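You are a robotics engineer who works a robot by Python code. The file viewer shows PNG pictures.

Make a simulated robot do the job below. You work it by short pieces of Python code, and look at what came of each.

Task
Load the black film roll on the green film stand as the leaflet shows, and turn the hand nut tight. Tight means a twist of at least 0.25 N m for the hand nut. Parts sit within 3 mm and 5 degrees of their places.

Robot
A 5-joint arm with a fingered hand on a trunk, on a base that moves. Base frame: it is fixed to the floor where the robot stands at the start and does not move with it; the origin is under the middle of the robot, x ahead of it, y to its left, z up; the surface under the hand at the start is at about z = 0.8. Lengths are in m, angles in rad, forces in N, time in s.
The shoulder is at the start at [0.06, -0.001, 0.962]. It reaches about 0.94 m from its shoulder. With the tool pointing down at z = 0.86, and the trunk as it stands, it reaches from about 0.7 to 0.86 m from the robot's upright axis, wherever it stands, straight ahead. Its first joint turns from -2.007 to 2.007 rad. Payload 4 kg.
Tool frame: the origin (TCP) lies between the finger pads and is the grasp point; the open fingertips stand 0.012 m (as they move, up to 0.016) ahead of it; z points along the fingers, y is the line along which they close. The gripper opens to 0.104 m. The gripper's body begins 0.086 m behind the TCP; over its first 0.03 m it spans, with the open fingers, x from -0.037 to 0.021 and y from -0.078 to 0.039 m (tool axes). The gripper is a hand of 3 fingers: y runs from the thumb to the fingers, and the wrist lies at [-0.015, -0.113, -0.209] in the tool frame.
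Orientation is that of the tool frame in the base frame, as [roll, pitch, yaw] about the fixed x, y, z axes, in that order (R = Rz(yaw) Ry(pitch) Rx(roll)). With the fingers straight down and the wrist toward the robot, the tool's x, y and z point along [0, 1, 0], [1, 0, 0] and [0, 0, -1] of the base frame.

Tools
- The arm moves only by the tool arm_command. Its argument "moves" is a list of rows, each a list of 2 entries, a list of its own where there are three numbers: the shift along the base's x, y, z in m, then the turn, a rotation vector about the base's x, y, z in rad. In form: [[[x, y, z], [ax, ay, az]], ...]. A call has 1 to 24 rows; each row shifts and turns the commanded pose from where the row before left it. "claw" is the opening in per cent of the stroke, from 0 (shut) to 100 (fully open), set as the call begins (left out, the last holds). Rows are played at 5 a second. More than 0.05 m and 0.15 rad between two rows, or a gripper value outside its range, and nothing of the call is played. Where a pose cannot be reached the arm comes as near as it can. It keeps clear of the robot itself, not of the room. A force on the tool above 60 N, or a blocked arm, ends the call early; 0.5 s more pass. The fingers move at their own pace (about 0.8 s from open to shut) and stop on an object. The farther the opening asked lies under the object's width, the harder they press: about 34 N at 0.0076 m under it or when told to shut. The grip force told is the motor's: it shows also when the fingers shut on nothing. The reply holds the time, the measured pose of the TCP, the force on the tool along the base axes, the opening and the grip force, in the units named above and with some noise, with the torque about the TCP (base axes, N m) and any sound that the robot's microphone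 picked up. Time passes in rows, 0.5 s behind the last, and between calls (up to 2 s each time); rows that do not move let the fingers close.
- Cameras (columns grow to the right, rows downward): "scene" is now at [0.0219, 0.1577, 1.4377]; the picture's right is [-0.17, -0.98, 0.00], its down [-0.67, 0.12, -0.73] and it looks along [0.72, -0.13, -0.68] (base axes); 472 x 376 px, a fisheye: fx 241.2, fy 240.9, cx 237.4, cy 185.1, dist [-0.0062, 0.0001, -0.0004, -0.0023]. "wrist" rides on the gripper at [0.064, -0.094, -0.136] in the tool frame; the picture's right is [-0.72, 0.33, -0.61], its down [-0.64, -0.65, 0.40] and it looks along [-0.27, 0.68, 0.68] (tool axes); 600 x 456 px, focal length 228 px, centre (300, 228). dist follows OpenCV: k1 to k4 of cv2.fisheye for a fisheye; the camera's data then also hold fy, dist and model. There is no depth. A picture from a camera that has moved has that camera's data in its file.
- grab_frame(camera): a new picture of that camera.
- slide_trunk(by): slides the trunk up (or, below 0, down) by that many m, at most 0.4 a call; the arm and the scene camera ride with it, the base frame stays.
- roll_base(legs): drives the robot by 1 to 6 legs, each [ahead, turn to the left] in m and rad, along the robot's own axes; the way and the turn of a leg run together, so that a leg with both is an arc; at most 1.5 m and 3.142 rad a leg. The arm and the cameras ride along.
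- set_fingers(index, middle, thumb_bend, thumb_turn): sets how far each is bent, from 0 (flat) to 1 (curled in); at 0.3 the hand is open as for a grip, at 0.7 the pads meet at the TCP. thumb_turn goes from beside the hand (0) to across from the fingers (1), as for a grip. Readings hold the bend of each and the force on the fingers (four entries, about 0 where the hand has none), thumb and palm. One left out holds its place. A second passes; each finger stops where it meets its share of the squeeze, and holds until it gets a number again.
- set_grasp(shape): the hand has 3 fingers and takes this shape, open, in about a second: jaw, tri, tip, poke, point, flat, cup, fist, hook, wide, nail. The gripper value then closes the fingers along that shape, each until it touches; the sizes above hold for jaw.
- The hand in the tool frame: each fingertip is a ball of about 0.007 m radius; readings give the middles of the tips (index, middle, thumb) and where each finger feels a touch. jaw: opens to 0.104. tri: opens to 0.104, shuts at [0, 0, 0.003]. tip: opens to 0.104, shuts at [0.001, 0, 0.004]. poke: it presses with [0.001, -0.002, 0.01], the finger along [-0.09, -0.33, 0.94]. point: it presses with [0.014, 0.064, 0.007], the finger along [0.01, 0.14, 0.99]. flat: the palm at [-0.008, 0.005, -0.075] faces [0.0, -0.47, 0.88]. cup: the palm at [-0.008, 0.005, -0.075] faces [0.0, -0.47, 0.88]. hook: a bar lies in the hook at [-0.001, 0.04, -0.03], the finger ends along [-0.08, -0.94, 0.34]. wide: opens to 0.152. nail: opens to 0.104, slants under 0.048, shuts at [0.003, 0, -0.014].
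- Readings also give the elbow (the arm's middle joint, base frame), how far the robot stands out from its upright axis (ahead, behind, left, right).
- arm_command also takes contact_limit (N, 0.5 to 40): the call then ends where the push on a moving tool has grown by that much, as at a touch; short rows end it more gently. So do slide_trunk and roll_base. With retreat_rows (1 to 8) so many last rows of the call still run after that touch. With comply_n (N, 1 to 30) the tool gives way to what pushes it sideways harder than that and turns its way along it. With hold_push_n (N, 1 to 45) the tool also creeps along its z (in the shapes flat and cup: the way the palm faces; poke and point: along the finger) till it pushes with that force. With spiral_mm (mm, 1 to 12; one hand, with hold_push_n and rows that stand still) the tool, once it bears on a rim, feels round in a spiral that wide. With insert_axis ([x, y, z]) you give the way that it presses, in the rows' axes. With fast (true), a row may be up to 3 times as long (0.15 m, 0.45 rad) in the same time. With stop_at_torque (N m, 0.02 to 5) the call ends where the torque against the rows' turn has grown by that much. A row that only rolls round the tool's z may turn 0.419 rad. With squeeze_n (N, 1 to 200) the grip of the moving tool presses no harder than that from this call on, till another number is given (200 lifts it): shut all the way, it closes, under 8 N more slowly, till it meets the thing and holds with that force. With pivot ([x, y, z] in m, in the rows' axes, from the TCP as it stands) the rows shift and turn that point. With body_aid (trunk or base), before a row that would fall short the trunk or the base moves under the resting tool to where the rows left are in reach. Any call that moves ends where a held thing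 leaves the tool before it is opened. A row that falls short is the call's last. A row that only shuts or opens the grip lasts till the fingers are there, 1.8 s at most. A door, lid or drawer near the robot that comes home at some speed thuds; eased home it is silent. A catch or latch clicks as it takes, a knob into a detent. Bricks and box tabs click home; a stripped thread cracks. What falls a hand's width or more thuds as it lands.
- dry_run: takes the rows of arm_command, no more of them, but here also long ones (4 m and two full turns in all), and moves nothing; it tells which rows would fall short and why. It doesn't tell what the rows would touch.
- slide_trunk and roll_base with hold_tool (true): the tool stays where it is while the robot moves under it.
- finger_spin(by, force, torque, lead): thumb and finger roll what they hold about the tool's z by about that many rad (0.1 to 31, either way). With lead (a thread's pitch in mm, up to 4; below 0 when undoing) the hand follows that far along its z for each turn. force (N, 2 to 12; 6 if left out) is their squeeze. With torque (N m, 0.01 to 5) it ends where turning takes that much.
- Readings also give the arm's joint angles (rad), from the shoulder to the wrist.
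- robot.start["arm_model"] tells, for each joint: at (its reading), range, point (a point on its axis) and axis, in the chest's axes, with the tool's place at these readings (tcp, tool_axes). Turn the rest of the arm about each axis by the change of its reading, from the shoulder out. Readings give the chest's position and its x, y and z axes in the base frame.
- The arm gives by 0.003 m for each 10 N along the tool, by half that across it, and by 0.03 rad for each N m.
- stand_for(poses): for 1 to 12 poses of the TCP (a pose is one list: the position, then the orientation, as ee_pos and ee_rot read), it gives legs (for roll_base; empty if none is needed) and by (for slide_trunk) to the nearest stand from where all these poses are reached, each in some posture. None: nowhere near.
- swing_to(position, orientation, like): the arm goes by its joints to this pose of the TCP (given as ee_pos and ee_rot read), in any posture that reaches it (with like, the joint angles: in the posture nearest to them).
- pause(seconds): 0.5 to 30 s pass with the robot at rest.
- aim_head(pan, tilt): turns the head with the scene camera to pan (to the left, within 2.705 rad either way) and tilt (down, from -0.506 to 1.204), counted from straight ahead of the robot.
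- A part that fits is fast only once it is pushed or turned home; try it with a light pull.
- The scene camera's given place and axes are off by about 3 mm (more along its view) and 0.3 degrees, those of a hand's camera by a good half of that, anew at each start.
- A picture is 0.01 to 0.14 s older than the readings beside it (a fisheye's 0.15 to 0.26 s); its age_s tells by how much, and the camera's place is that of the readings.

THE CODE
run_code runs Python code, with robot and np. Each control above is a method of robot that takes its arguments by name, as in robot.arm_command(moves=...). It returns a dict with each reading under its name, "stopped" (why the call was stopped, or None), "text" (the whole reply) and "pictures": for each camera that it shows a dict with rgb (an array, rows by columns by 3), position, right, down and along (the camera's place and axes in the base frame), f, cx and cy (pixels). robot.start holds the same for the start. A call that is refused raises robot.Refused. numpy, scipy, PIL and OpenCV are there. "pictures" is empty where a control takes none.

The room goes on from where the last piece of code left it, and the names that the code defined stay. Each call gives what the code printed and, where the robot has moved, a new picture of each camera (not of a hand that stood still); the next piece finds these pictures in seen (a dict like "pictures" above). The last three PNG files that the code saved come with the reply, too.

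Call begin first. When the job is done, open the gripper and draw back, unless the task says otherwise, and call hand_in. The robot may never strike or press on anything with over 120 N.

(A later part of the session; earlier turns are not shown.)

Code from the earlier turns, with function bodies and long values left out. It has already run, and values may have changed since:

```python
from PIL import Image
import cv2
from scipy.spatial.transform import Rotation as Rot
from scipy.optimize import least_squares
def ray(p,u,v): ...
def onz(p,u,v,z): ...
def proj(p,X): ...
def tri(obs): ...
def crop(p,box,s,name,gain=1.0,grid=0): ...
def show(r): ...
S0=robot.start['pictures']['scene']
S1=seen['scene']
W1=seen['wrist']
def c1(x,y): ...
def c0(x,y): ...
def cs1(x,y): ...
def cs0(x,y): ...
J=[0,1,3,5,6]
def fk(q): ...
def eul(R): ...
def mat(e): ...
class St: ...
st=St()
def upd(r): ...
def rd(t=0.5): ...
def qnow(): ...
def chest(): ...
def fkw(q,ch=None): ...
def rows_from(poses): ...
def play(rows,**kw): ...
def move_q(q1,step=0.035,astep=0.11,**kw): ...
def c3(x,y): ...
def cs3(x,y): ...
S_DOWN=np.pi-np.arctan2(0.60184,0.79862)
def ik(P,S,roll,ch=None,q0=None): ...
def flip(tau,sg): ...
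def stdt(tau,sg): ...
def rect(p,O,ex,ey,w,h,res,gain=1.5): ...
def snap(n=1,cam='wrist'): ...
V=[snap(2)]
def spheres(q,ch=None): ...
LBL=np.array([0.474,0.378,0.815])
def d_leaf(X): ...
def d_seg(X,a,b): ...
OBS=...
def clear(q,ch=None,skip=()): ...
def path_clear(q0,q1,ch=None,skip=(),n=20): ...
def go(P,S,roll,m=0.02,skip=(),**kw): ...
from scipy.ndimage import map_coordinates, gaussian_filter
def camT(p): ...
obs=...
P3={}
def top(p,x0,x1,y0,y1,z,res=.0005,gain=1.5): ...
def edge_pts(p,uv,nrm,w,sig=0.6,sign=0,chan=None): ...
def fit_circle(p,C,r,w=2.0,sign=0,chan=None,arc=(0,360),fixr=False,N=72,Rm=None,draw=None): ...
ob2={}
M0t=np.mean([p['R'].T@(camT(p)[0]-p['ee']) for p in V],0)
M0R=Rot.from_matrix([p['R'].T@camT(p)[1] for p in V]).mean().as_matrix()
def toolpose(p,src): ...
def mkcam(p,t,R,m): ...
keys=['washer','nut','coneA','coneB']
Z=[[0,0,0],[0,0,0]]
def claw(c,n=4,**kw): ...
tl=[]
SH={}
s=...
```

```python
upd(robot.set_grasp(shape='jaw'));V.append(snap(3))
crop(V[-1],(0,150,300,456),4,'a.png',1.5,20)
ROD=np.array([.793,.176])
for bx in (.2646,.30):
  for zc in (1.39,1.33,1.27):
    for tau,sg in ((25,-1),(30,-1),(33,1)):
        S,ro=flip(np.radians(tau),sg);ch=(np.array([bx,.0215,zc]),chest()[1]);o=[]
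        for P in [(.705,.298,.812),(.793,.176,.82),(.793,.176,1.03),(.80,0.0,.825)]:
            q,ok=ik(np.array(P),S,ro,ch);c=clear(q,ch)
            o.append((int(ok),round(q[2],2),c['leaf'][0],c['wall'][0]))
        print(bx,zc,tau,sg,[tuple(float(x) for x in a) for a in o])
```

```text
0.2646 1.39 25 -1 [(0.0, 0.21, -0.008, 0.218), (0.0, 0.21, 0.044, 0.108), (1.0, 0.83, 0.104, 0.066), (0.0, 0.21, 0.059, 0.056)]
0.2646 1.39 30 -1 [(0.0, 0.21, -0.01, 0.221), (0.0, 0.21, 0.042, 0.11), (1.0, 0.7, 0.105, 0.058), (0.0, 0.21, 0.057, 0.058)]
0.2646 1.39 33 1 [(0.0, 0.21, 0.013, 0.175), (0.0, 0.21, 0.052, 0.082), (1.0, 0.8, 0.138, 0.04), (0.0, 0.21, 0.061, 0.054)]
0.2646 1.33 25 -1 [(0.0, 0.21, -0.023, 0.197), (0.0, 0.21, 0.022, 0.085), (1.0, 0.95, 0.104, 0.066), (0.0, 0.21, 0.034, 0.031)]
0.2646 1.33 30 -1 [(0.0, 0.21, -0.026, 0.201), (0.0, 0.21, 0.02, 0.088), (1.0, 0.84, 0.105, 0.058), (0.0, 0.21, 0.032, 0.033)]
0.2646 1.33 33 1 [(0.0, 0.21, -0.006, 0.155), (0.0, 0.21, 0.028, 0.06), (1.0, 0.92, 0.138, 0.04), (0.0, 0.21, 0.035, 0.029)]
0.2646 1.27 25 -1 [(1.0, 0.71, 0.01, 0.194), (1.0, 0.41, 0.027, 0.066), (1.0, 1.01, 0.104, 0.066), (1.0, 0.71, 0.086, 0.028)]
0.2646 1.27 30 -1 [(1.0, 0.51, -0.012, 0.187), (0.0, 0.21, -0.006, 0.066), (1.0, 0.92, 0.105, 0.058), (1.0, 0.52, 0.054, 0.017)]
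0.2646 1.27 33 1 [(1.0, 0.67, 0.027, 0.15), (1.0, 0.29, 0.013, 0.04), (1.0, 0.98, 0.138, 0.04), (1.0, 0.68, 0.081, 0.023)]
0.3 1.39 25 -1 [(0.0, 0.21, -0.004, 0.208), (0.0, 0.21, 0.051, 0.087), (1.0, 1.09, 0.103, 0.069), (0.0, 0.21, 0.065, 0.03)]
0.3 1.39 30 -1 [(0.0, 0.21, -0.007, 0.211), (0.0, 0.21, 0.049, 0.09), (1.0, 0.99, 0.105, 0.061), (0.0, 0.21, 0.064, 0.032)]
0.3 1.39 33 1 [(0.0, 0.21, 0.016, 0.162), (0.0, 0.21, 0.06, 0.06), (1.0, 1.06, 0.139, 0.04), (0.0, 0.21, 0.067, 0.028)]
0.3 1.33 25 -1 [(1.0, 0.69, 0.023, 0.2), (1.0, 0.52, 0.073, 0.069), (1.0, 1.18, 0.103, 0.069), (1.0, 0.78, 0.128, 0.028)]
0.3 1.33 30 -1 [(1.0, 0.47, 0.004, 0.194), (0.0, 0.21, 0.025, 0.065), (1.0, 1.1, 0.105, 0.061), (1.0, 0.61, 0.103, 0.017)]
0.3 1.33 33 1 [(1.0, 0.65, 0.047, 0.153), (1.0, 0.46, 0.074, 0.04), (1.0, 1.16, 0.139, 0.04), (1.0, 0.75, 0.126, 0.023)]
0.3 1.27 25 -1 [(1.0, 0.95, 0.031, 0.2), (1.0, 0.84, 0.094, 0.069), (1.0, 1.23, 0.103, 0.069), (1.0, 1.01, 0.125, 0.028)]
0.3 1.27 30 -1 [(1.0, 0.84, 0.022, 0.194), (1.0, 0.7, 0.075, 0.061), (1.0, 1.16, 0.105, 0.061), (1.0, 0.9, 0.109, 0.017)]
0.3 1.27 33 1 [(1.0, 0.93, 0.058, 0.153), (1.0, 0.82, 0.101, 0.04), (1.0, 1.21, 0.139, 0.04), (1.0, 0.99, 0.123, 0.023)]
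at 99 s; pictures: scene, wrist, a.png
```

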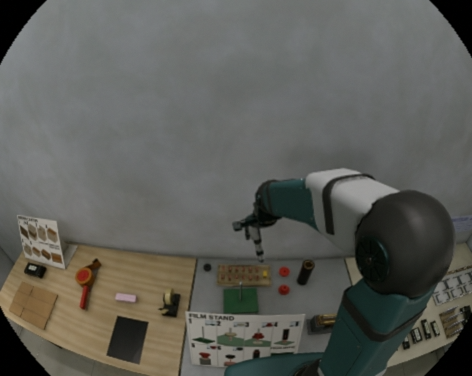

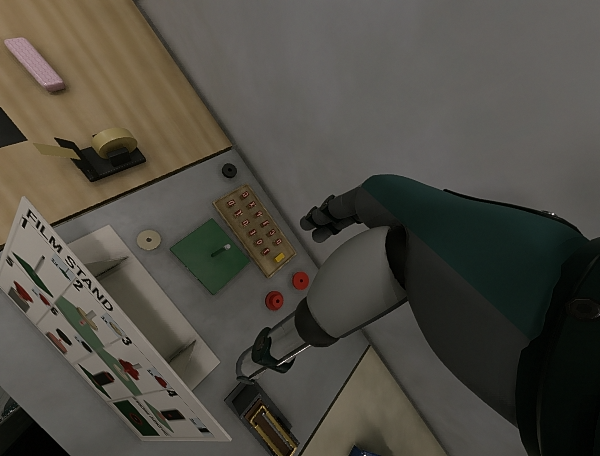

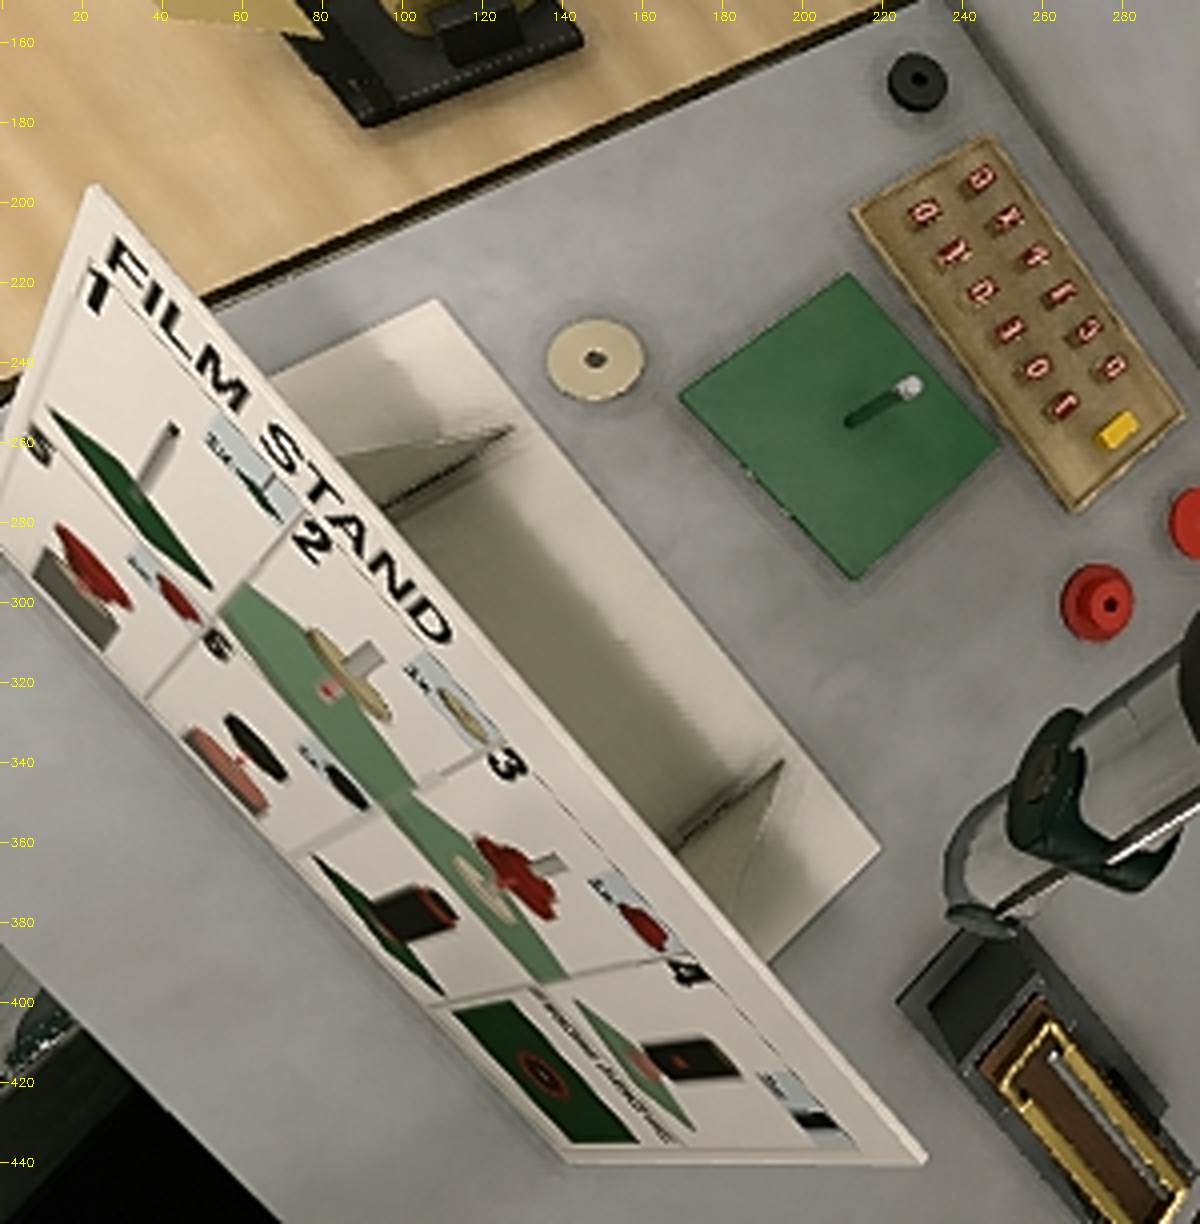

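```python
def c7(x,y): return (x/4-.5,150+y/4-.5)
print('TL',*tri([(V[7],*c7(95,184)),(S1,*cs1(95,384)),(S0,*cs0(86,152))]))
print('TR',*tri([(V[7],*c7(927,1160)),(W1,*c1(768,1070)),(S0,*cs0(1215,50))]))
r=upd(robot.roll_base(legs=[[0.045,0.0]],contact_limit=10));show(r)
S,ro=flip(np.radians(27),-1)
r=go((.78,.14,1.34),S_DOWN+.5,-1.2);show(r)
r=go((.76,.16,1.30),S,ro);show(r)
r=upd(robot.slide_trunk(by=-0.11));show(r)
```

```text
TL [0.621  0.3713 1.0749] [array([0.8, 0.2]), array([-0.1,  0.4]), array([-0. , -0.4])]
TR [ 0.6031 -0.0453  1.0742] [array([-0.6,  0.6]), array([ 0.7, -0.8]), array([-0. ,  0.1])]
stopped None | clock 100.2 | ee_pos [0.7849, 0.1383, 1.3] | ee_rot [-2.846, -0.001, 1.812] | force [0.3, 0.0, -0.6] | torque [0.0, 0.04, -0.01] | grip_width 0.1013 | gripper_force 0.0 | finger forces [0.0, 0.1, 0.0, 0.1, 0.0, 0.0] | joint angles [-0.251, 0.129, 0.0, 2.103, 0.0, 0.56, 0.003] | robot x, y, heading [0.3087, 0.0234, -0.011] | chest position [0.3108, 0.0206, 1.3906] | 
stopped None | clock 103.3 | ee_pos [0.7786, 0.1407, 1.3407] | ee_rot [-2.55, 0.137, 3.114] | force [0.2, 0.6, -0.8] | torque [-0.02, 0.0, 0.01] | grip_width 0.1013 | gripper_force 0.1 | finger forces [0.0, 0.1, 0.0, 0.0, 0.0, 0.0] | joint angles [-0.36, 0.159, 0.0, 1.929, 0.0, 0.906, -1.196] | robot x, y, heading [0.3084, 0.0234, -0.011] | chest position [0.3092, 0.02, 1.3909] | 
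stopped None | clock 107.4 | ee_pos [0.7605, 0.1596, 1.2999] | ee_rot [3.135, -0.468, -1.682] | force [0.8, -0.6, 0.1] | torque [0.0, -0.02, 0.01] | grip_width 0.1013 | gripper_force 0.1 | finger forces [0.0, 0.0, 0.0, 0.0, 0.0, 0.1] | joint angles [-0.433, 0.689, 0.0, 1.421, 0.0, 1.813, -2.445] | robot x, y, heading [0.3084, 0.0234, -0.011] | chest position [0.3091, 0.0201, 1.3909] | 
stopped None | clock 109.3 | ee_pos [0.7602, 0.159, 1.1912] | ee_rot [3.137, -0.468, -1.683] | force [0.4, -0.2, -0.4] | torque [-0.02, -0.01, 0.02] | grip_width 0.1013 | gripper_force 0.0 | finger forces [0.0, 0.0, 0.0, 0.0, 0.0, 0.0] | joint angles [-0.433, 0.686, 0.0, 1.421, 0.0, 1.815, -2.445] | robot x, y, heading [0.3084, 0.0234, -0.011] | chest position [0.3095, 0.0215, 1.2806] |
at 109 s; pictures: scene, wrist
```

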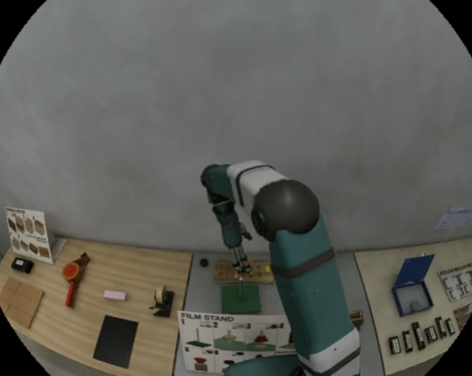

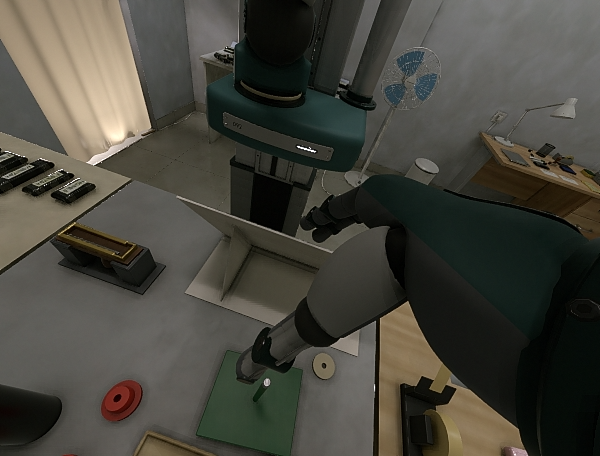

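```python
LTL=np.array([0.622,0.373,1.076]);LTR=np.array([0.604,-0.046,1.076]);lx=LTR-LTL;ly=LBL-LTL
upd(robot.aim_head(pan=0.1,tilt=1.0))
SF,RF=S,ro
V.append(snap(3))
r=go((.80,.165,1.06),SF,RF);show(r);V.append(snap(3))
r=go((.77,.28,1.06),SF,RF)
r=go((.745,.295,0.93),SF,RF);show(r);V.append(snap(3))
print(clear(qnow()),len(V))
crop(V[9],(0,0,600,456),2,'a.png',1.5,50)
crop(V[10],(0,0,600,456),2,'b.png',1.5,50)
```

```text
stopped None | clock 112.3 | ee_pos [0.8032, 0.163, 1.0598] | ee_rot [3.141, -0.472, -1.718] | force [0.1, -0.4, -0.7] | torque [0.02, -0.02, 0.02] | grip_width 0.1013 | gripper_force 0.1 | finger forces [0.0, 0.0, 0.1, 0.1, 0.0, 0.0] | joint angles [-0.401, 1.007, 0.0, 1.234, 0.0, 1.679, -2.44] | robot x, y, heading [0.3084, 0.0234, -0.011] | chest position [0.3096, 0.0215, 1.2806] | 
stopped None | clock 115.1 | ee_pos [0.7458, 0.2936, 0.9287] | ee_rot [3.138, -0.466, -1.402] | force [-0.5, 0.6, -0.2] | torque [-0.02, 0.02, 0.0] | grip_width 0.1013 | gripper_force 0.1 | finger forces [0.0, 0.0, 0.0, 0.0, 0.1, 0.0] | joint angles [-0.71, 1.311, 0.0, 1.04, 0.0, 1.569, -2.445] | robot x, y, heading [0.3084, 0.0234, -0.011] | chest position [0.3096, 0.0218, 1.2806] | 
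{'leaf': (0.091, 'h5'), 'wall': (0.151, 'fore'), 'table': (0.125, 'h10'), 'rod': (0.123, 'h9'), 'roll': (0.415, 'h6')} 11
at 116 s; pictures: scene, wrist, a.png, b.png
```

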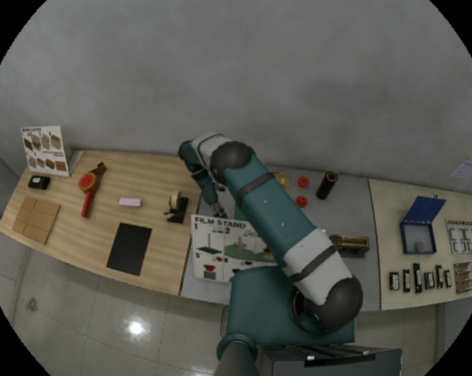

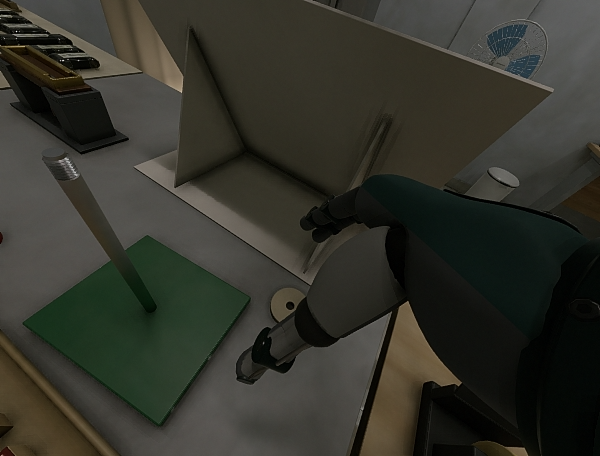

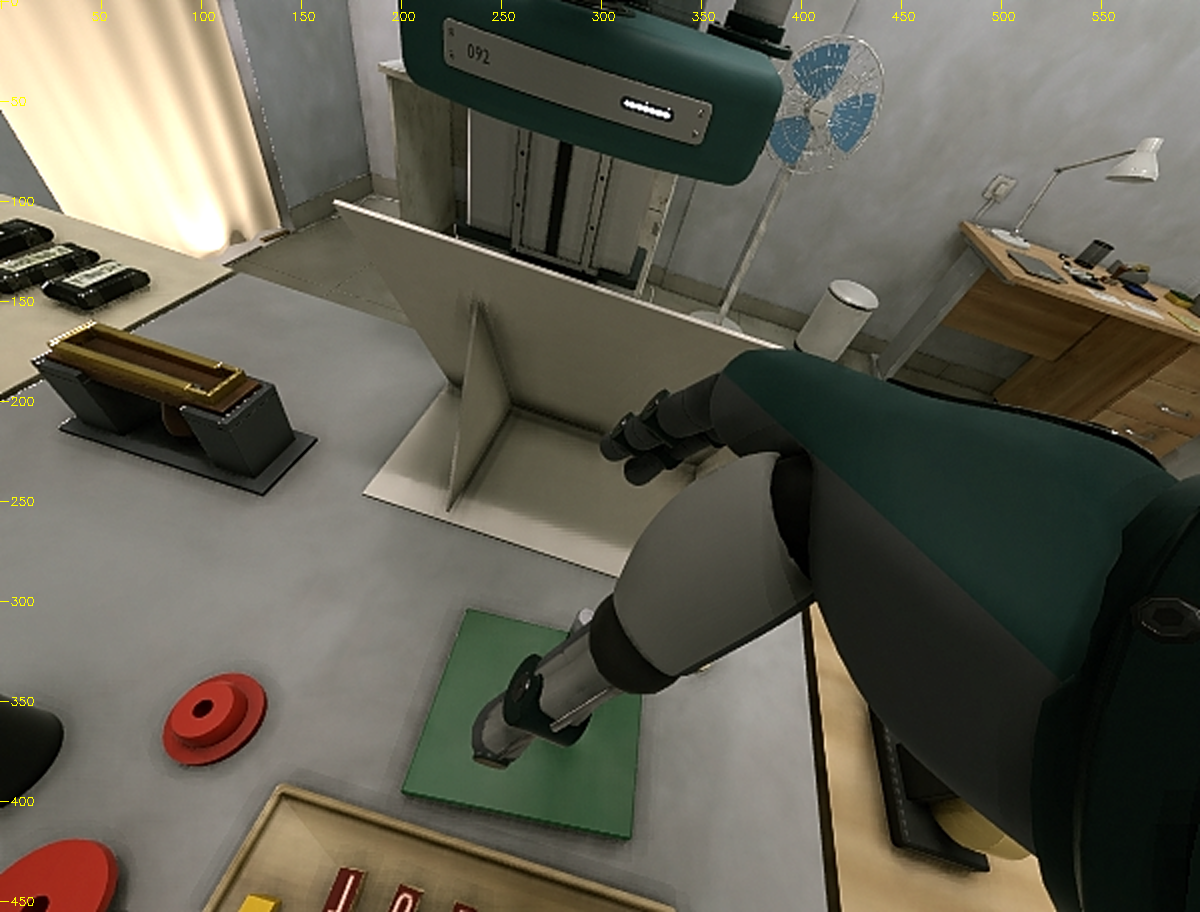

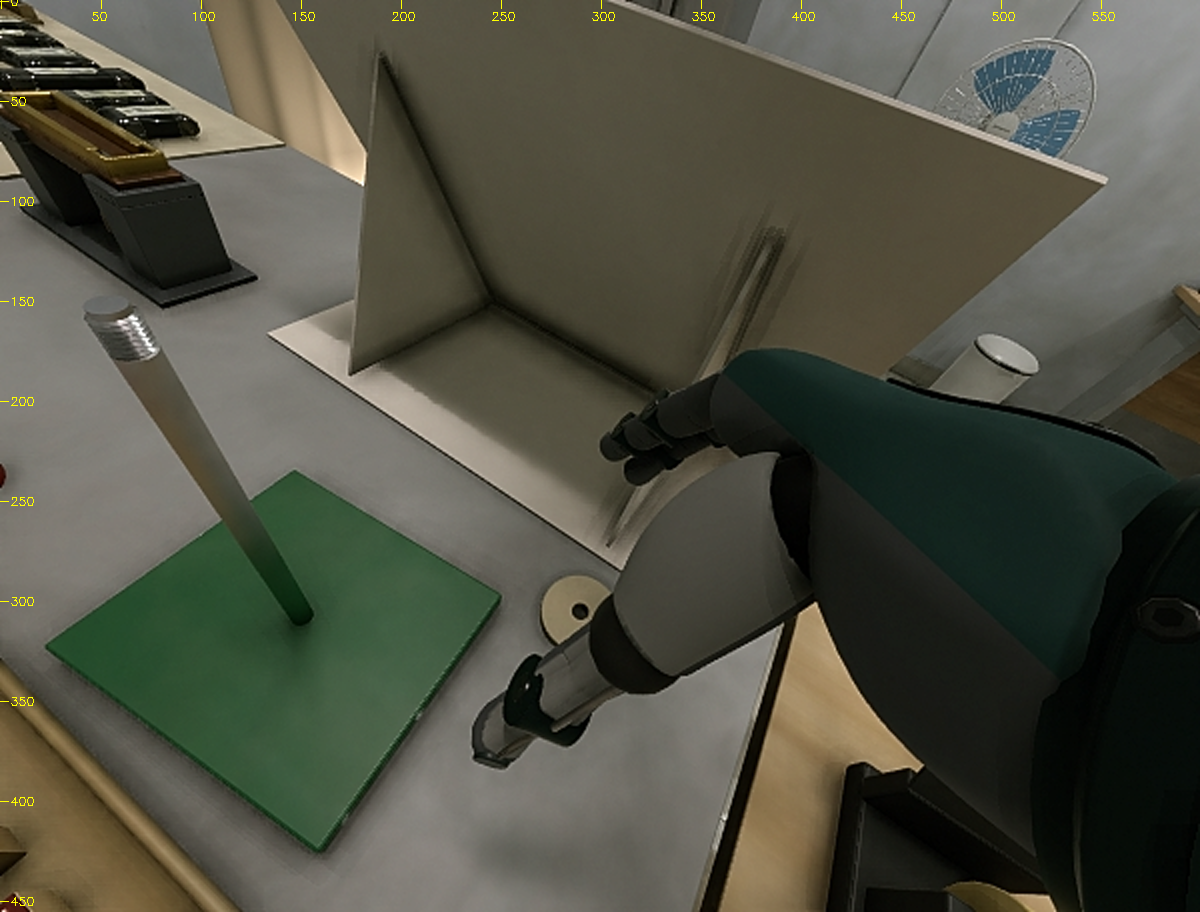

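```python
SRC='cam+ee+fk';MOUNT=s.x[:6].copy() if hasattr(s,'x') else np.array([0.001,0.0057,0.0028,-0.0007,-0.0026,0.0022])
def cal(p): return mkcam(p,*toolpose(p,SRC),MOUNT)
P3.update(washer=np.array([.7052,.2983,.8097]),nut=np.array([.9806,.3471,.8218]),coneA=np.array([.8482,-.0348,.8309]),coneB=np.array([.9439,-.0446,.8305]))
new={'washer':{7:(148.4,239.2),8:(324,365.5),10:(289.7,305)},'nut':{7:(229,168.8)},'coneA':{7:(277,300),8:(116.5,398.5),9:(101,354)},'coneB':{7:(302,280)}}
for k,o in new.items():
    for i,uv in o.items():
        c=cal(V[i]);C,r_,e,fr=fit_circle(c,onz(c,*uv,P3[k][2]),.005,1.5,sign=1);ob2[k][i]=proj(c,C)[0];print(k,i,C,round(r_,4),round(e,2))
def fit_quad(p,cs,w=2.0):
    cs=np.array(cs,float);L=[]
    for a,b in zip(cs,np.roll(cs,-1,0)):
        uv=a+(b-a)*np.linspace(.05,.95,40)[:,None];n=np.array([b[1]-a[1],a[0]-b[0]]);n/=np.linalg.norm(n)
        e,ok=edge_pts(p,uv,np.tile(n,(40,1)),w);L.append(e[ok])
    return L
print(*tri([(cal(V[6]),199.5,256),(cal(V[7]),227,245.5),(cal(V[8]),267,382),(cal(V[10]),53.5,154)]))
tl=[]
for i,(u,v) in {6:(199,256),7:(227,245),8:(267,382),10:(53,158)}.items(): tl.append(crop(V[i],(u-20,v-20,u+20,v+20),9,None,1.5,5))
Image.fromarray(np.hstack(tl)).save('a.png')
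```

```text
washer 7 [0.7037 0.2977 0.8097] 0.005 0.08
washer 8 [0.708  0.2956 0.8097] 0.0051 0.04
washer 10 [0.7089 0.2962 0.8097] 0.0052 0.06
nut 7 [0.9793 0.3467 0.8218] 0.0053 0.06
coneA 7 [ 0.8468 -0.0352  0.8309] 0.0049 0.04
coneA 8 [ 0.8515 -0.0381  0.8309] 0.0052 0.07
coneA 9 [ 0.8519 -0.0378  0.8309] 0.0052 0.07
coneB 7 [ 0.943  -0.0451  0.8305] 0.0048 0.07
[0.7949 0.1773 0.9964] [array([ 1.9, -0.8]), array([1.4, 0.2]), array([ 1.2, -0.8]), array([9. , 1.7])]
at 116 s; pictures: a.png
```

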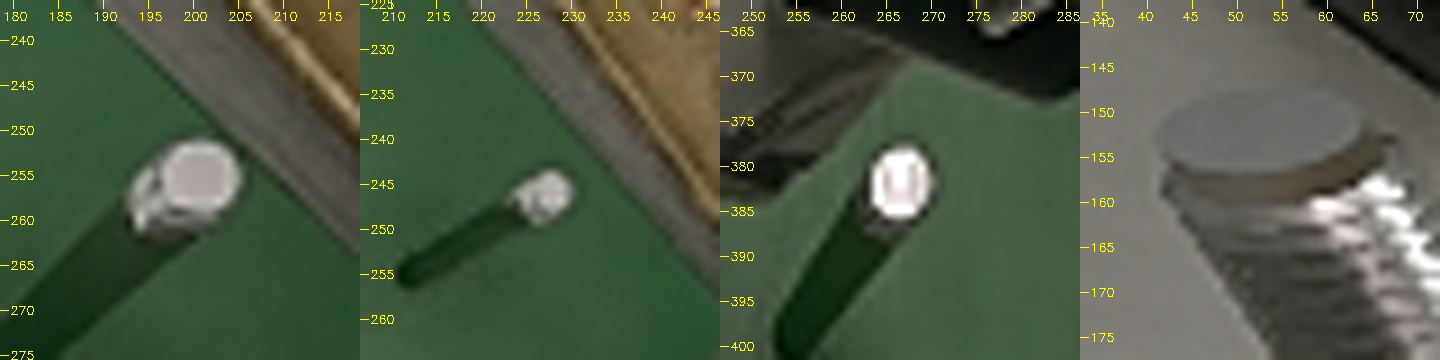

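```python
ob2['rod']={6:(200.6,255.2),7:(227.4,246.0),8:(266.8,381.5),10:(52.6,152.1)};P3['rod']=np.array([.7949,.1773,.9964])
def corner(p,uv,w=3):
    g=cv2.cvtColor(p['rgb'],cv2.COLOR_RGB2GRAY).astype(np.float32)
    return cv2.cornerSubPix(g,np.array([[uv]],np.float32),(w,w),(-1,-1),(3,40,.001))[0,0].astype(float)
cs={'qFL':{6:(93.5,275),7:(169.3,248.5),10:(250,298)},'qBL':{6:(171.5,220),7:(211.7,217.6),3:(197,323.5),9:(315,418.5)},
'qFR':{6:(180.5,347.5),7:(213,294),8:(226,350),9:(233.5,304.3),10:(147,235)},'qBR':{6:(239,285),7:(249,261),8:(196,432.5),9:(201,395),10:(22.5,323),4:(116,255.5)},
'fR':{0:(208,377),1:(209.5,441),2:(237.5,441.5),7:(220,361.5),8:(184.5,293),9:(181,246.7),10:(133.7,166)},'fL':{0:(41,221),2:(125.3,226.7),7:(109,224),8:(359,356)}}
for k,o in cs.items():
    ob2[k]={i:np.array(uv,float) for i,uv in o.items()};P3[k]=tri([(cal(V[i]),*uv) for i,uv in o.items()])[0]
WT={k:.15 for k in keys};WT.update(rod=.3,**{k:.5 for k in cs})
def BA(keys2,fk_=False):
    TP=[toolpose(p,SRC) for p in V];n=len(V);nk=len(keys2)
    def cams(x):
        m=x[:6];d=x[7+3*nk:].reshape(n,6);out=[]
        for i in range(n):
            c=mkcam(V[i],TP[i][0]+d[i,:3],Rot.from_rotvec(d[i,3:]).as_matrix()@TP[i][1],m);c['f']=V[i]['f']*(1+x[6]);out.append(c)
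        return out
    def f(x):
        cm=cams(x);d=x[7+3*nk:].reshape(n,6)
        res=[x[:3]/.003,x[3:6]/.004,[x[6]/(.01 if fk_ else 1e-5)],(d[:,:3]/.0004).ravel(),(d[:,3:]/.0007).ravel()]
        for j,k in enumerate(keys2):
            for i,uv in ob2[k].items(): res.append((proj(cm[i],x[7+3*j:10+3*j])[0]-uv)/WT[k])
        return np.concatenate(res)
    s=least_squares(f,np.r_[np.zeros(7),np.concatenate([P3[k] for k in keys2]),np.zeros(6*n)],x_scale=1e-3,loss='soft_l1')
    cm=cams(s.x);print('mount',s.x[:7],'cost',s.cost,len(s.fun)-len(s.x));print('sd',np.sqrt(np.diag(np.linalg.inv(s.jac.T@s.jac)))[:7])
    for j,k in enumerate(keys2):
        X=s.x[7+3*j:10+3*j];print(k,X,np.array([proj(cm[i],X)[0]-uv for i,uv in ob2[k].items()]).round(1).ravel())
    print(s.x[7+3*nk:].reshape(n,6).std(0))
    return s,cm
K2=keys+['rod']+list(cs)
sb,cm=BA(K2,True)
sb,cm=BA(K2,False)
```

```text
mount [-0.0003  0.0065  0.0032  0.0002 -0.0001  0.0045  0.0001] cost 35.952513642985835 87
sd [0.0006 0.0005 0.0016 0.0011 0.0011 0.0014 0.0019]
washer [0.7073 0.2973 0.809 ] [ 0.   0.   0.   0.  -0.   0.1 -0.   0.   0.  -0.1  0.  -0.   0.   0. ]
nut [0.9831 0.3459 0.8215] [ 0.   0.  -0.1  0.  -0.1  0.1  0.1 -0.1  0.1  0.1 -0.1 -0.1]
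coneA [ 0.8499 -0.0368  0.8296] [-0.1  0.   0.1  0.   0.  -0.   0.  -0.   0.  -0.   0.1 -0.   0.1  0.   0.1 -0. ]
coneB [ 0.9458 -0.0467  0.8295] [-0.  -0.   0.  -0.   0.  -0.   0.   0.  -0.  -0.  -0.   0.1]
rod [0.7954 0.177  0.9977] [-0.1  0.   0.1 -0.  -0.   0.1  0.  -0. ]
qFL [0.7283 0.2528 0.8119] [-0.1  0.  -0.1 -0.2 -0.2  0. ]
qBL [0.856  0.2585 0.8158] [ 0.1 -0.8 -0.  -0.  -0.2  0.4 -0.1  0.3]
qFR [0.7352 0.0947 0.8131] [-0.3 -0.7 -0.   0.8  0.5 -0.3 -0.5 -0.2 -0.3  0.1]
qBR [0.8631 0.1    0.8131] [-1.9 -2.5  0.4  0.1 -0.9  1.9 -1.2  0.   0.4 -0.6 -0.3 -0.1]
fR [ 0.6495 -0.046   0.8042] [-0.  -1.3 -0.4  0.2  0.1 -0.2 -0.2 -0.1 -0.3 -0.5 -0.1 -0.5 -0.5  0.1]
fL [0.6679 0.3719 0.8061] [-0.7 -0.2  0.4  0.1 -0.1 -0.  -1.7  0.1]
[0.0002 0.0002 0.0002 0.0002 0.0002 0.0002]
mount [-0.0003  0.0065  0.0032  0.0002 -0.0001  0.0045  0.    ] cost 35.95422492990839 87
sd [0.0006 0.0004 0.0016 0.001  0.001  0.0014 0.    ]
washer [0.7073 0.2973 0.809 ] [ 0.   0.   0.   0.  -0.   0.1 -0.   0.   0.  -0.1  0.  -0.   0.   0. ]
nut [0.9831 0.3459 0.8215] [ 0.   0.  -0.1  0.  -0.1  0.1  0.1 -0.1  0.1  0.1 -0.1 -0.1]
coneA [ 0.8499 -0.0368  0.8296] [-0.1  0.   0.1  0.   0.  -0.   0.  -0.   0.  -0.   0.1 -0.   0.1  0.   0.1 -0. ]
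coneB [ 0.9458 -0.0467  0.8295] [-0.  -0.   0.  -0.   0.  -0.   0.   0.  -0.  -0.  -0.   0.1]
rod [0.7954 0.177  0.9977] [-0.1  0.   0.1 -0.  -0.   0.1  0.  -0. ]
qFL [0.7283 0.2528 0.8119] [-0.1  0.  -0.1 -0.2 -0.2  0. ]
qBL [0.8561 0.2585 0.8158] [ 0.1 -0.8 -0.  -0.  -0.2  0.4 -0.1  0.3]
qFR [0.7352 0.0947 0.8131] [-0.3 -0.7 -0.   0.8  0.5 -0.3 -0.5 -0.2 -0.3  0.1]
qBR [0.8631 0.1    0.8131] [-1.9 -2.5  0.4  0.1 -0.9  1.9 -1.2  0.   0.4 -0.6 -0.3 -0.1]
fR [ 0.6495 -0.046   0.8043] [-0.  -1.3 -0.4  0.2  0.1 -0.2 -0.2 -0.1 -0.3 -0.5 -0.1 -0.5 -0.5  0.1]
fL [0.6679 0.3719 0.8061] [-0.7 -0.2  0.4  0.1 -0.1 -0.  -1.7  0.1]
[0.0002 0.0002 0.0002 0.0002 0.0002 0.0002]
at 116 s; pictures: none, as the robot has not moved
```

```python
MOUNT=sb.x[:6].copy()
for j,k in enumerate(K2): P3[k]=sb.x[7+3*j:10+3*j]
def toolcam(p,m=None): return mkcam(p,np.zeros(3),np.eye(3),MOUNT if m is None else m)
def draw(img,box,s,uv,col,closed=True):
    pts=((np.array(uv)-[box[0],box[1]]+.5)*s-.5)
    cv2.polylines(img,[np.round(pts*16).astype(np.int32)],closed,col,1,cv2.LINE_AA,4)
TH=np.linspace(0,2*np.pi,48,endpoint=False)
def ring(C,r,Rm=np.eye(3)): return np.array(C)+r*(np.cos(TH)[:,None]*Rm[:,0]+np.sin(TH)[:,None]*Rm[:,1])
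def ball(c,C,r):
    d=C-c['position'];d/=np.linalg.norm(d);a=np.cross(d,[.3,.2,1]);a/=np.linalg.norm(a)
    return proj(c,ring(C,r,np.array([a,np.cross(d,a),d]).T))
tl=[]
for p in (V[10],SH['tip'],SH['nail']):
    box=(220,190,350,400);im=crop(p,box,4,None,2.2)
    for m,col in ((MOUNT,(0,255,0)),(np.zeros(6),(255,0,255))):
        c=toolcam(p,m)
        for t in p['tips']: draw(im,box,4,ball(c,t,.007),col)
    tl.append(im)
Image.fromarray(np.hstack(tl)).save('a.png')
```

```text
at 116 s; pictures: a.png
```

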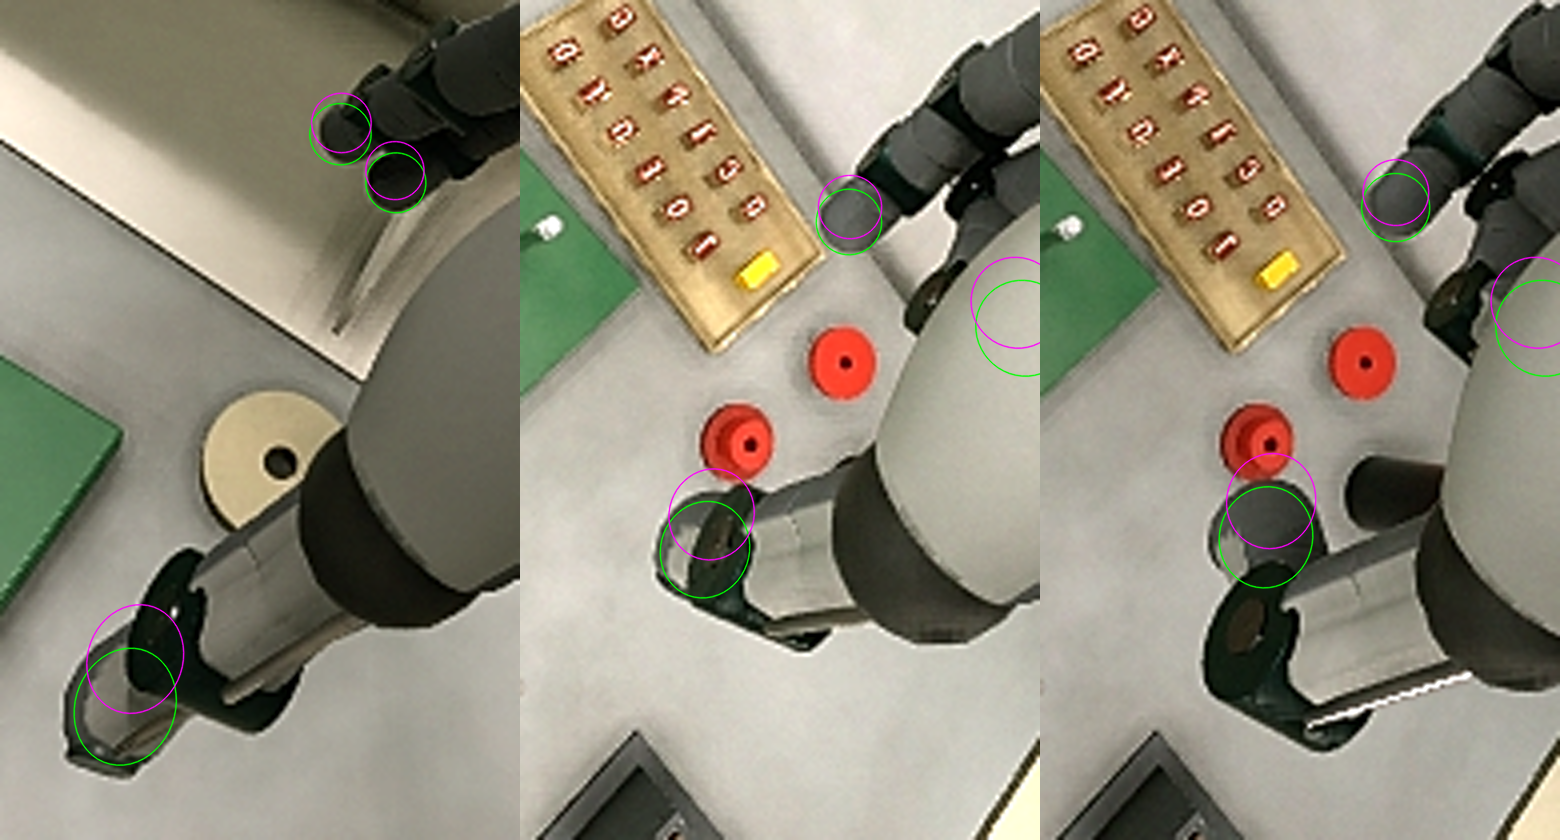

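```python
OBS['table']=lambda X:X[2]-.802
ROD=P3['rod'][:2].copy()
G=np.array([0,0,.0035])
def ikG(Pg,S,ro,g=None,ch=None):
    g=G if g is None else g
    q,ok=ik(np.array(Pg),S,ro,ch,q0=qnow())
    for i in range(3): q,ok=ik(np.array(Pg)-fkw(q,ch)[1]@g,S,ro,ch,q0=q)
    return q,ok
for zc in (1.25,1.28,1.31,1.33):
    ch=(np.array([*chest()[0][:2],zc]),chest()[1])
    for P in [(*P3['washer'][:2],.81),(*ROD,.82)]:
        q,ok=ikG(P,SF,RF,ch=ch);print(zc,ok,q,clear(q,ch,skip=('table','roll')))
q_s=np.array(robot.start['joint angles'])[J];ch_s=(np.array(robot.start['chest position']),np.array(robot.start['chest axes']).T)
box=(210,50,400,230);im=crop(S0,box,6,None,1.6)
for c,r_,n in spheres(q_s,ch_s):
    if n!='up': draw(im,box,6,ball(S0,c,r_),(255,255,0) if n=='fore' else (0,255,255))
Image.fromarray(np.hstack([im[:, 100:900],crop(S0,box,6,None,1.6)[:,100:900]])).save('a.png')
```

```text
1.25 True [-0.7757  1.4634  1.0161  1.4412 -2.4391] {'leaf': (0.034, 'fore'), 'wall': (0.198, 'fore'), 'rod': (0.112, 'h6')}
1.25 True [-0.438   1.4864  0.9235  1.5108 -2.4391] {'leaf': (0.1, 'up'), 'wall': (0.064, 'fore'), 'rod': (0.012, 'h4')}
1.28 True [-0.7757  1.5557  0.9178  1.4471 -2.4391] {'leaf': (0.033, 'fore'), 'wall': (0.198, 'fore'), 'rod': (0.112, 'h6')}
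1.28 True [-0.438   1.5824  0.8173  1.5209 -2.4391] {'leaf': (0.098, 'fore'), 'wall': (0.064, 'fore'), 'rod': (0.012, 'h4')}
1.31 True [-0.7757  1.6599  0.793   1.4677 -2.4391] {'leaf': (0.03, 'fore'), 'wall': (0.198, 'fore'), 'rod': (0.112, 'h6')}
1.31 True [-0.4381  1.6954  0.675   1.5503 -2.4391] {'leaf': (0.091, 'fore'), 'wall': (0.064, 'fore'), 'rod': (0.012, 'h4')}
1.33 True [-0.7757  1.7409  0.6855  1.4943 -2.4391] {'leaf': (0.026, 'fore'), 'wall': (0.198, 'fore'), 'rod': (0.112, 'h6')}
1.33 True [-0.4381  1.7912  0.5383  1.5912 -2.4391] {'leaf': (0.079, 'fore'), 'wall': (0.064, 'fore'), 'rod': (0.012, 'h4')}
at 116 s; pictures: a.png
```

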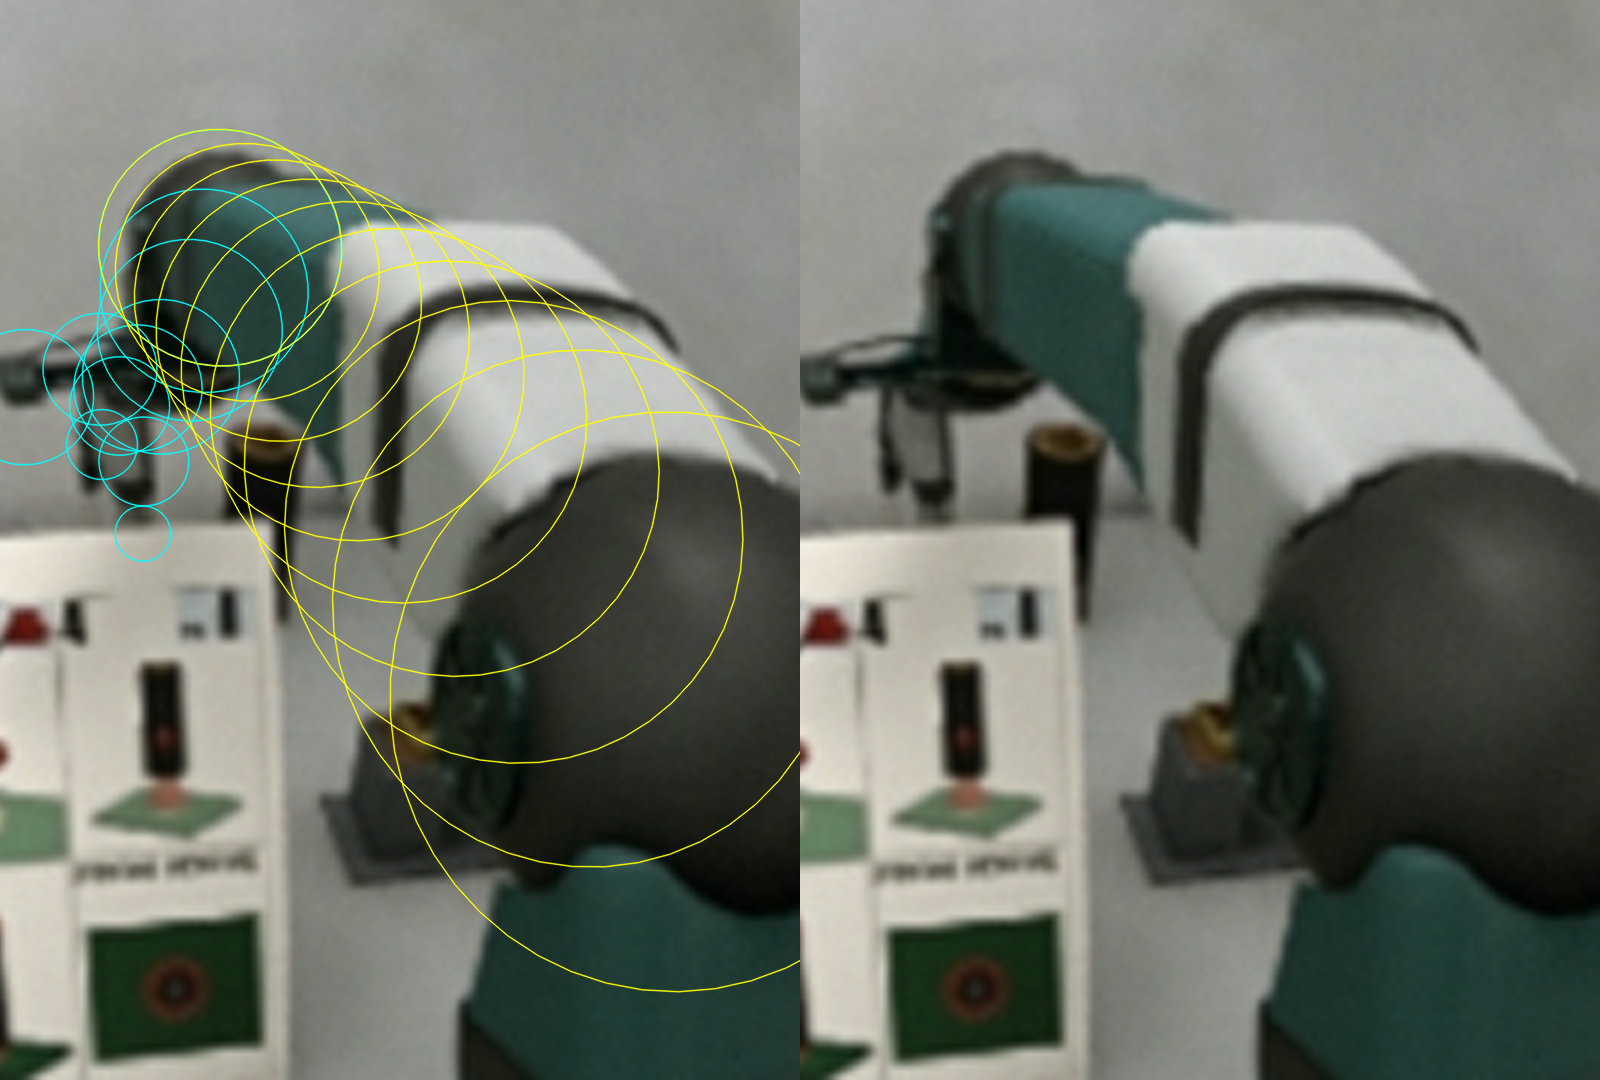

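```python
def tp(p): return toolpose(p,SRC)
def cur():
    r=st.r;a=fkw(qnow());return (np.array(r['ee_pos'])+a[0])/2,Rot.from_matrix([mat(r['ee_rot']),a[1]]).mean().as_matrix()
def lin(d,step=0.02,g=None,extra=0,**kw):
    "shift tool point g by d, keeping pitch sum and roll"
    g=G if g is None else g
    q0=qnow();S=q0[1:4].sum();ro=q0[4];p0,R0,_=fkw(q0);P0=p0+R0@g;d=np.array(d,float)
    n=max(1,int(np.ceil(np.linalg.norm(d)/step)));poses=[(p0,R0)]
    if abs(d[0])+abs(d[1])<1e-9: rows=[[[0,0,float(d[2]/n)],[0,0,0]]]*n
    else:
        for s_ in np.linspace(0,1,n+1)[1:]:
            q,ok=ikG(P0+d*s_,S,ro,g);assert ok,q
            poses.append(fkw(q)[:2])
        rows=rows_from(poses)
    return play(rows+[Z]*extra,**kw)
def fine(P,g=None,tol=.0005,it=3,axes=(1,1,1),n=1):
    g=G if g is None else g
    for i in range(it+1):
        p=snap(n);t,R=tp(p);e=(np.array(P)-(t+R@g))*np.array(axes)
        if np.linalg.norm(e)<tol or i==it: break
        lin(e,g=g)
    print('fine err',e*1000);return p
def goG(P,S,ro,g=None,m=.02,skip=(),**kw):
    q,ok=ikG(P,S,ro,g);c=path_clear(qnow(),q,skip=skip)
    if not ok or min(v[0] for v in c.values())<m: raise Exception(f'no go {ok} {q} {c}')
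    return move_q(q,**kw)
def overlay(p,rings,box=(220,190,370,370),s=6,name='a.png',gain=1.8,tips=True):
    c=cal(p);im=crop(p,box,s,None,gain,20)
    for C,r_ in rings: draw(im,box,s,proj(c,ring(C,r_)),(0,255,255))
    if tips:
        for t in p['tips'][[0,2]]: draw(im,box,s,ball(toolcam(p),t,.007),(0,255,0))
    if name: Image.fromarray(im).save(name)
    return im
upd(robot.set_grasp(shape='tip'));r=claw(55);print(r['grip_width'],r['fingertips'])
Wc=P3['washer'].copy()
goG(Wc+[0,0,.09],SF,RF);goG(Wc+[0,0,.035],SF,RF)
p=fine(Wc+[0,0,.035],n=2);show(st.r)
c=cal(p);print(fit_circle(c,Wc,.005,2,sign=1))
overlay(p,[(Wc,.005),(Wc,.0237)]);print(clear(qnow()))
```

```text
0.0578 [[-0.0002, 0.036, 0.0042], [-0.0087, -0.0041, -0.047], [0.0004, -0.0376, 0.003]]
fine err [-0.0897 -0.0848 -0.16  ]
stopped None | clock 124.0 | ee_pos [0.7079, 0.299, 0.8459] | ee_rot [-3.135, -0.472, -1.349] | force [0.3, 0.8, 0.1] | torque [-0.01, -0.03, 0.01] | grip_width 0.0578 | gripper_force 0.2 | finger forces [0.0, 0.0, 0.0, 0.0, 0.0, 0.0] | joint angles [-0.778, 1.45, 0.0, 1.031, 0.0, 1.435, -2.436] | robot x, y, heading [0.3084, 0.0234, -0.011] | chest position [0.3096, 0.0217, 1.2806] | 
(array([0.7071, 0.2972, 0.809 ]), np.float64(0.0053067277452530336), np.float64(0.06437621726667758), np.float64(1.0))
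{'leaf': (0.054, 'fore'), 'wall': (0.199, 'fore'), 'table': (0.052, 'h10'), 'rod': (0.113, 'h6'), 'roll': (0.417, 'h6')}
at 124 s; pictures: scene, wrist, a.png
```

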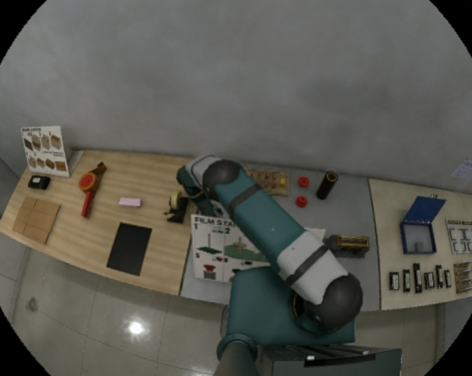

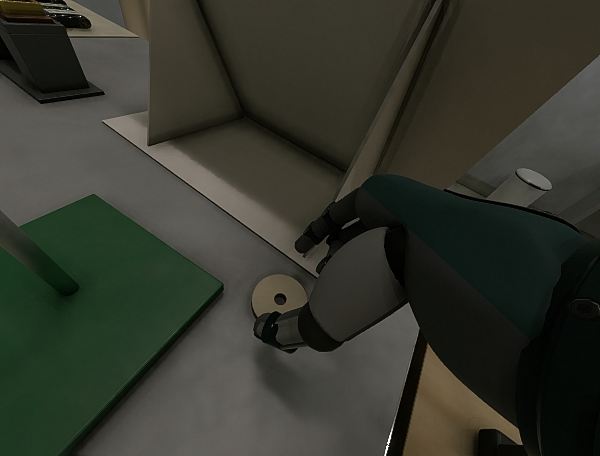

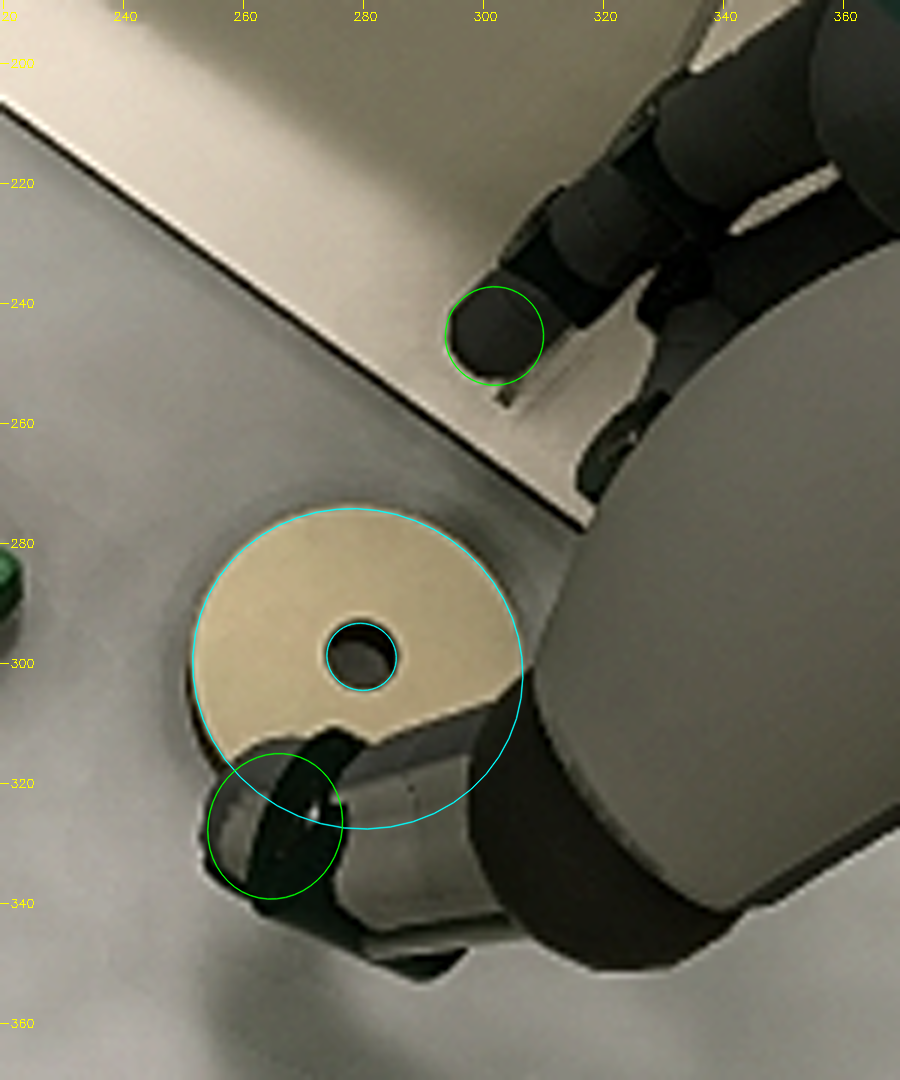

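```python
def brief(r=None):
    r=r or st.r;t,R=cur()
    print('G',t+R@G,'F',r['force'],'T',r['torque'],'w',r['grip_width'],'gf',r['gripper_force'],'ff',r['finger forces'],'stop',r['stopped'])
    for l in r['text'].split('\n'):
        if any(w in l.lower() for w in('touch','sound','mean','heard','click','thud','note','felt','roll')): print('   ',l)
lin([0,0,-.024],step=.006,contact_limit=3);brief()
p=fine(Wc,axes=(1,1,0));brief()
r=lin([0,0,-.016],step=.001,contact_limit=2.5);print(r['text'])
p=snap(2);brief();print(tp(p)[0]+tp(p)[1]@G)
overlay(p,[(Wc,.005),(Wc,.024)]);
```

```text
G [0.7071 0.2974 0.8201] F [0.5, 0.2, 0.9] T [0.02, -0.01, -0.01] w 0.0578 gf 0.1 ff [0.0, 0.1, 0.0, 0.0, 0.1, 0.0] stop None
fine err [ 0.1106  0.0872 -0.    ]
G [0.7072 0.2976 0.8196] F [0.4, -0.4, 0.2] T [-0.04, 0.01, -0.01] w 0.0578 gf 0.1 ff [0.0, 0.0, 0.0, 0.0, 0.0, 0.0] stop None
    mean force: [0.18, -0.06, -0.09]
STOPPED stopped in row 12: the force on the tool changed by as much as was asked; the commanded pose now lies on the row's line, as far along as the tool got
clock: 130.6
ee_pos: [0.7078, 0.299, 0.8123]
ee_rot: [-3.138, -0.469, -1.347]
force: [-0.5, -0.5, 1.0]
torque: [-0.01, 0.0, 0.03]
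grip_width: 0.0581
gripper_force: 0.1
shape: tip
bend: [0.47, 0.93, 0.48, 1.0]
finger forces: [0.7, 0.1, 0.0, 0.0, 0.0, 0.0]
fingertips: [[-0.0002, 0.036, 0.0042], [-0.0087, -0.0041, -0.047], [0.0004, -0.0376, 0.003]]
touch: [[-0.0049, 0.039, 0.0106], -, -]
joint angles: [-0.777, 1.559, 0.0, 0.915, 0.0, 1.445, -2.438]
elbow: [0.615, 0.2572, 1.2482]
joints allow a turn about the tool's z of: [0.0, 0.0]
trunk travel left (down, up): [-0.794, 0.196]
robot x, y, heading: [0.3084, 0.0234, -0.011]
stands out: [0.546, 0.286, 0.478, 0.326]
chest position: [0.3096, 0.0217, 1.2806]
chest axes: [[1.0, -0.0084, 0.0], [0.0084, 1.0, -0.0002], [0.0, 0.0002, 1.0]]
head pan, tilt: [0.099, 1.002]
stopped in row 12: the force on the tool changed by as much as was asked; the commanded pose now lies on the row's line, as far along as the tool got
G [0.7079 0.2981 0.8093] F [0.0, -0.1, 0.3] T [0.02, -0.03, -0.01] w 0.0573 gf 0.0 ff [0.0, 0.0, 0.0, 0.0, 0.2, 0.0] stop None
    mean force: [0.49, 0.0, 0.13]
[0.7076 0.2977 0.8093]
at 131 s; pictures: scene, wrist, a.png
```

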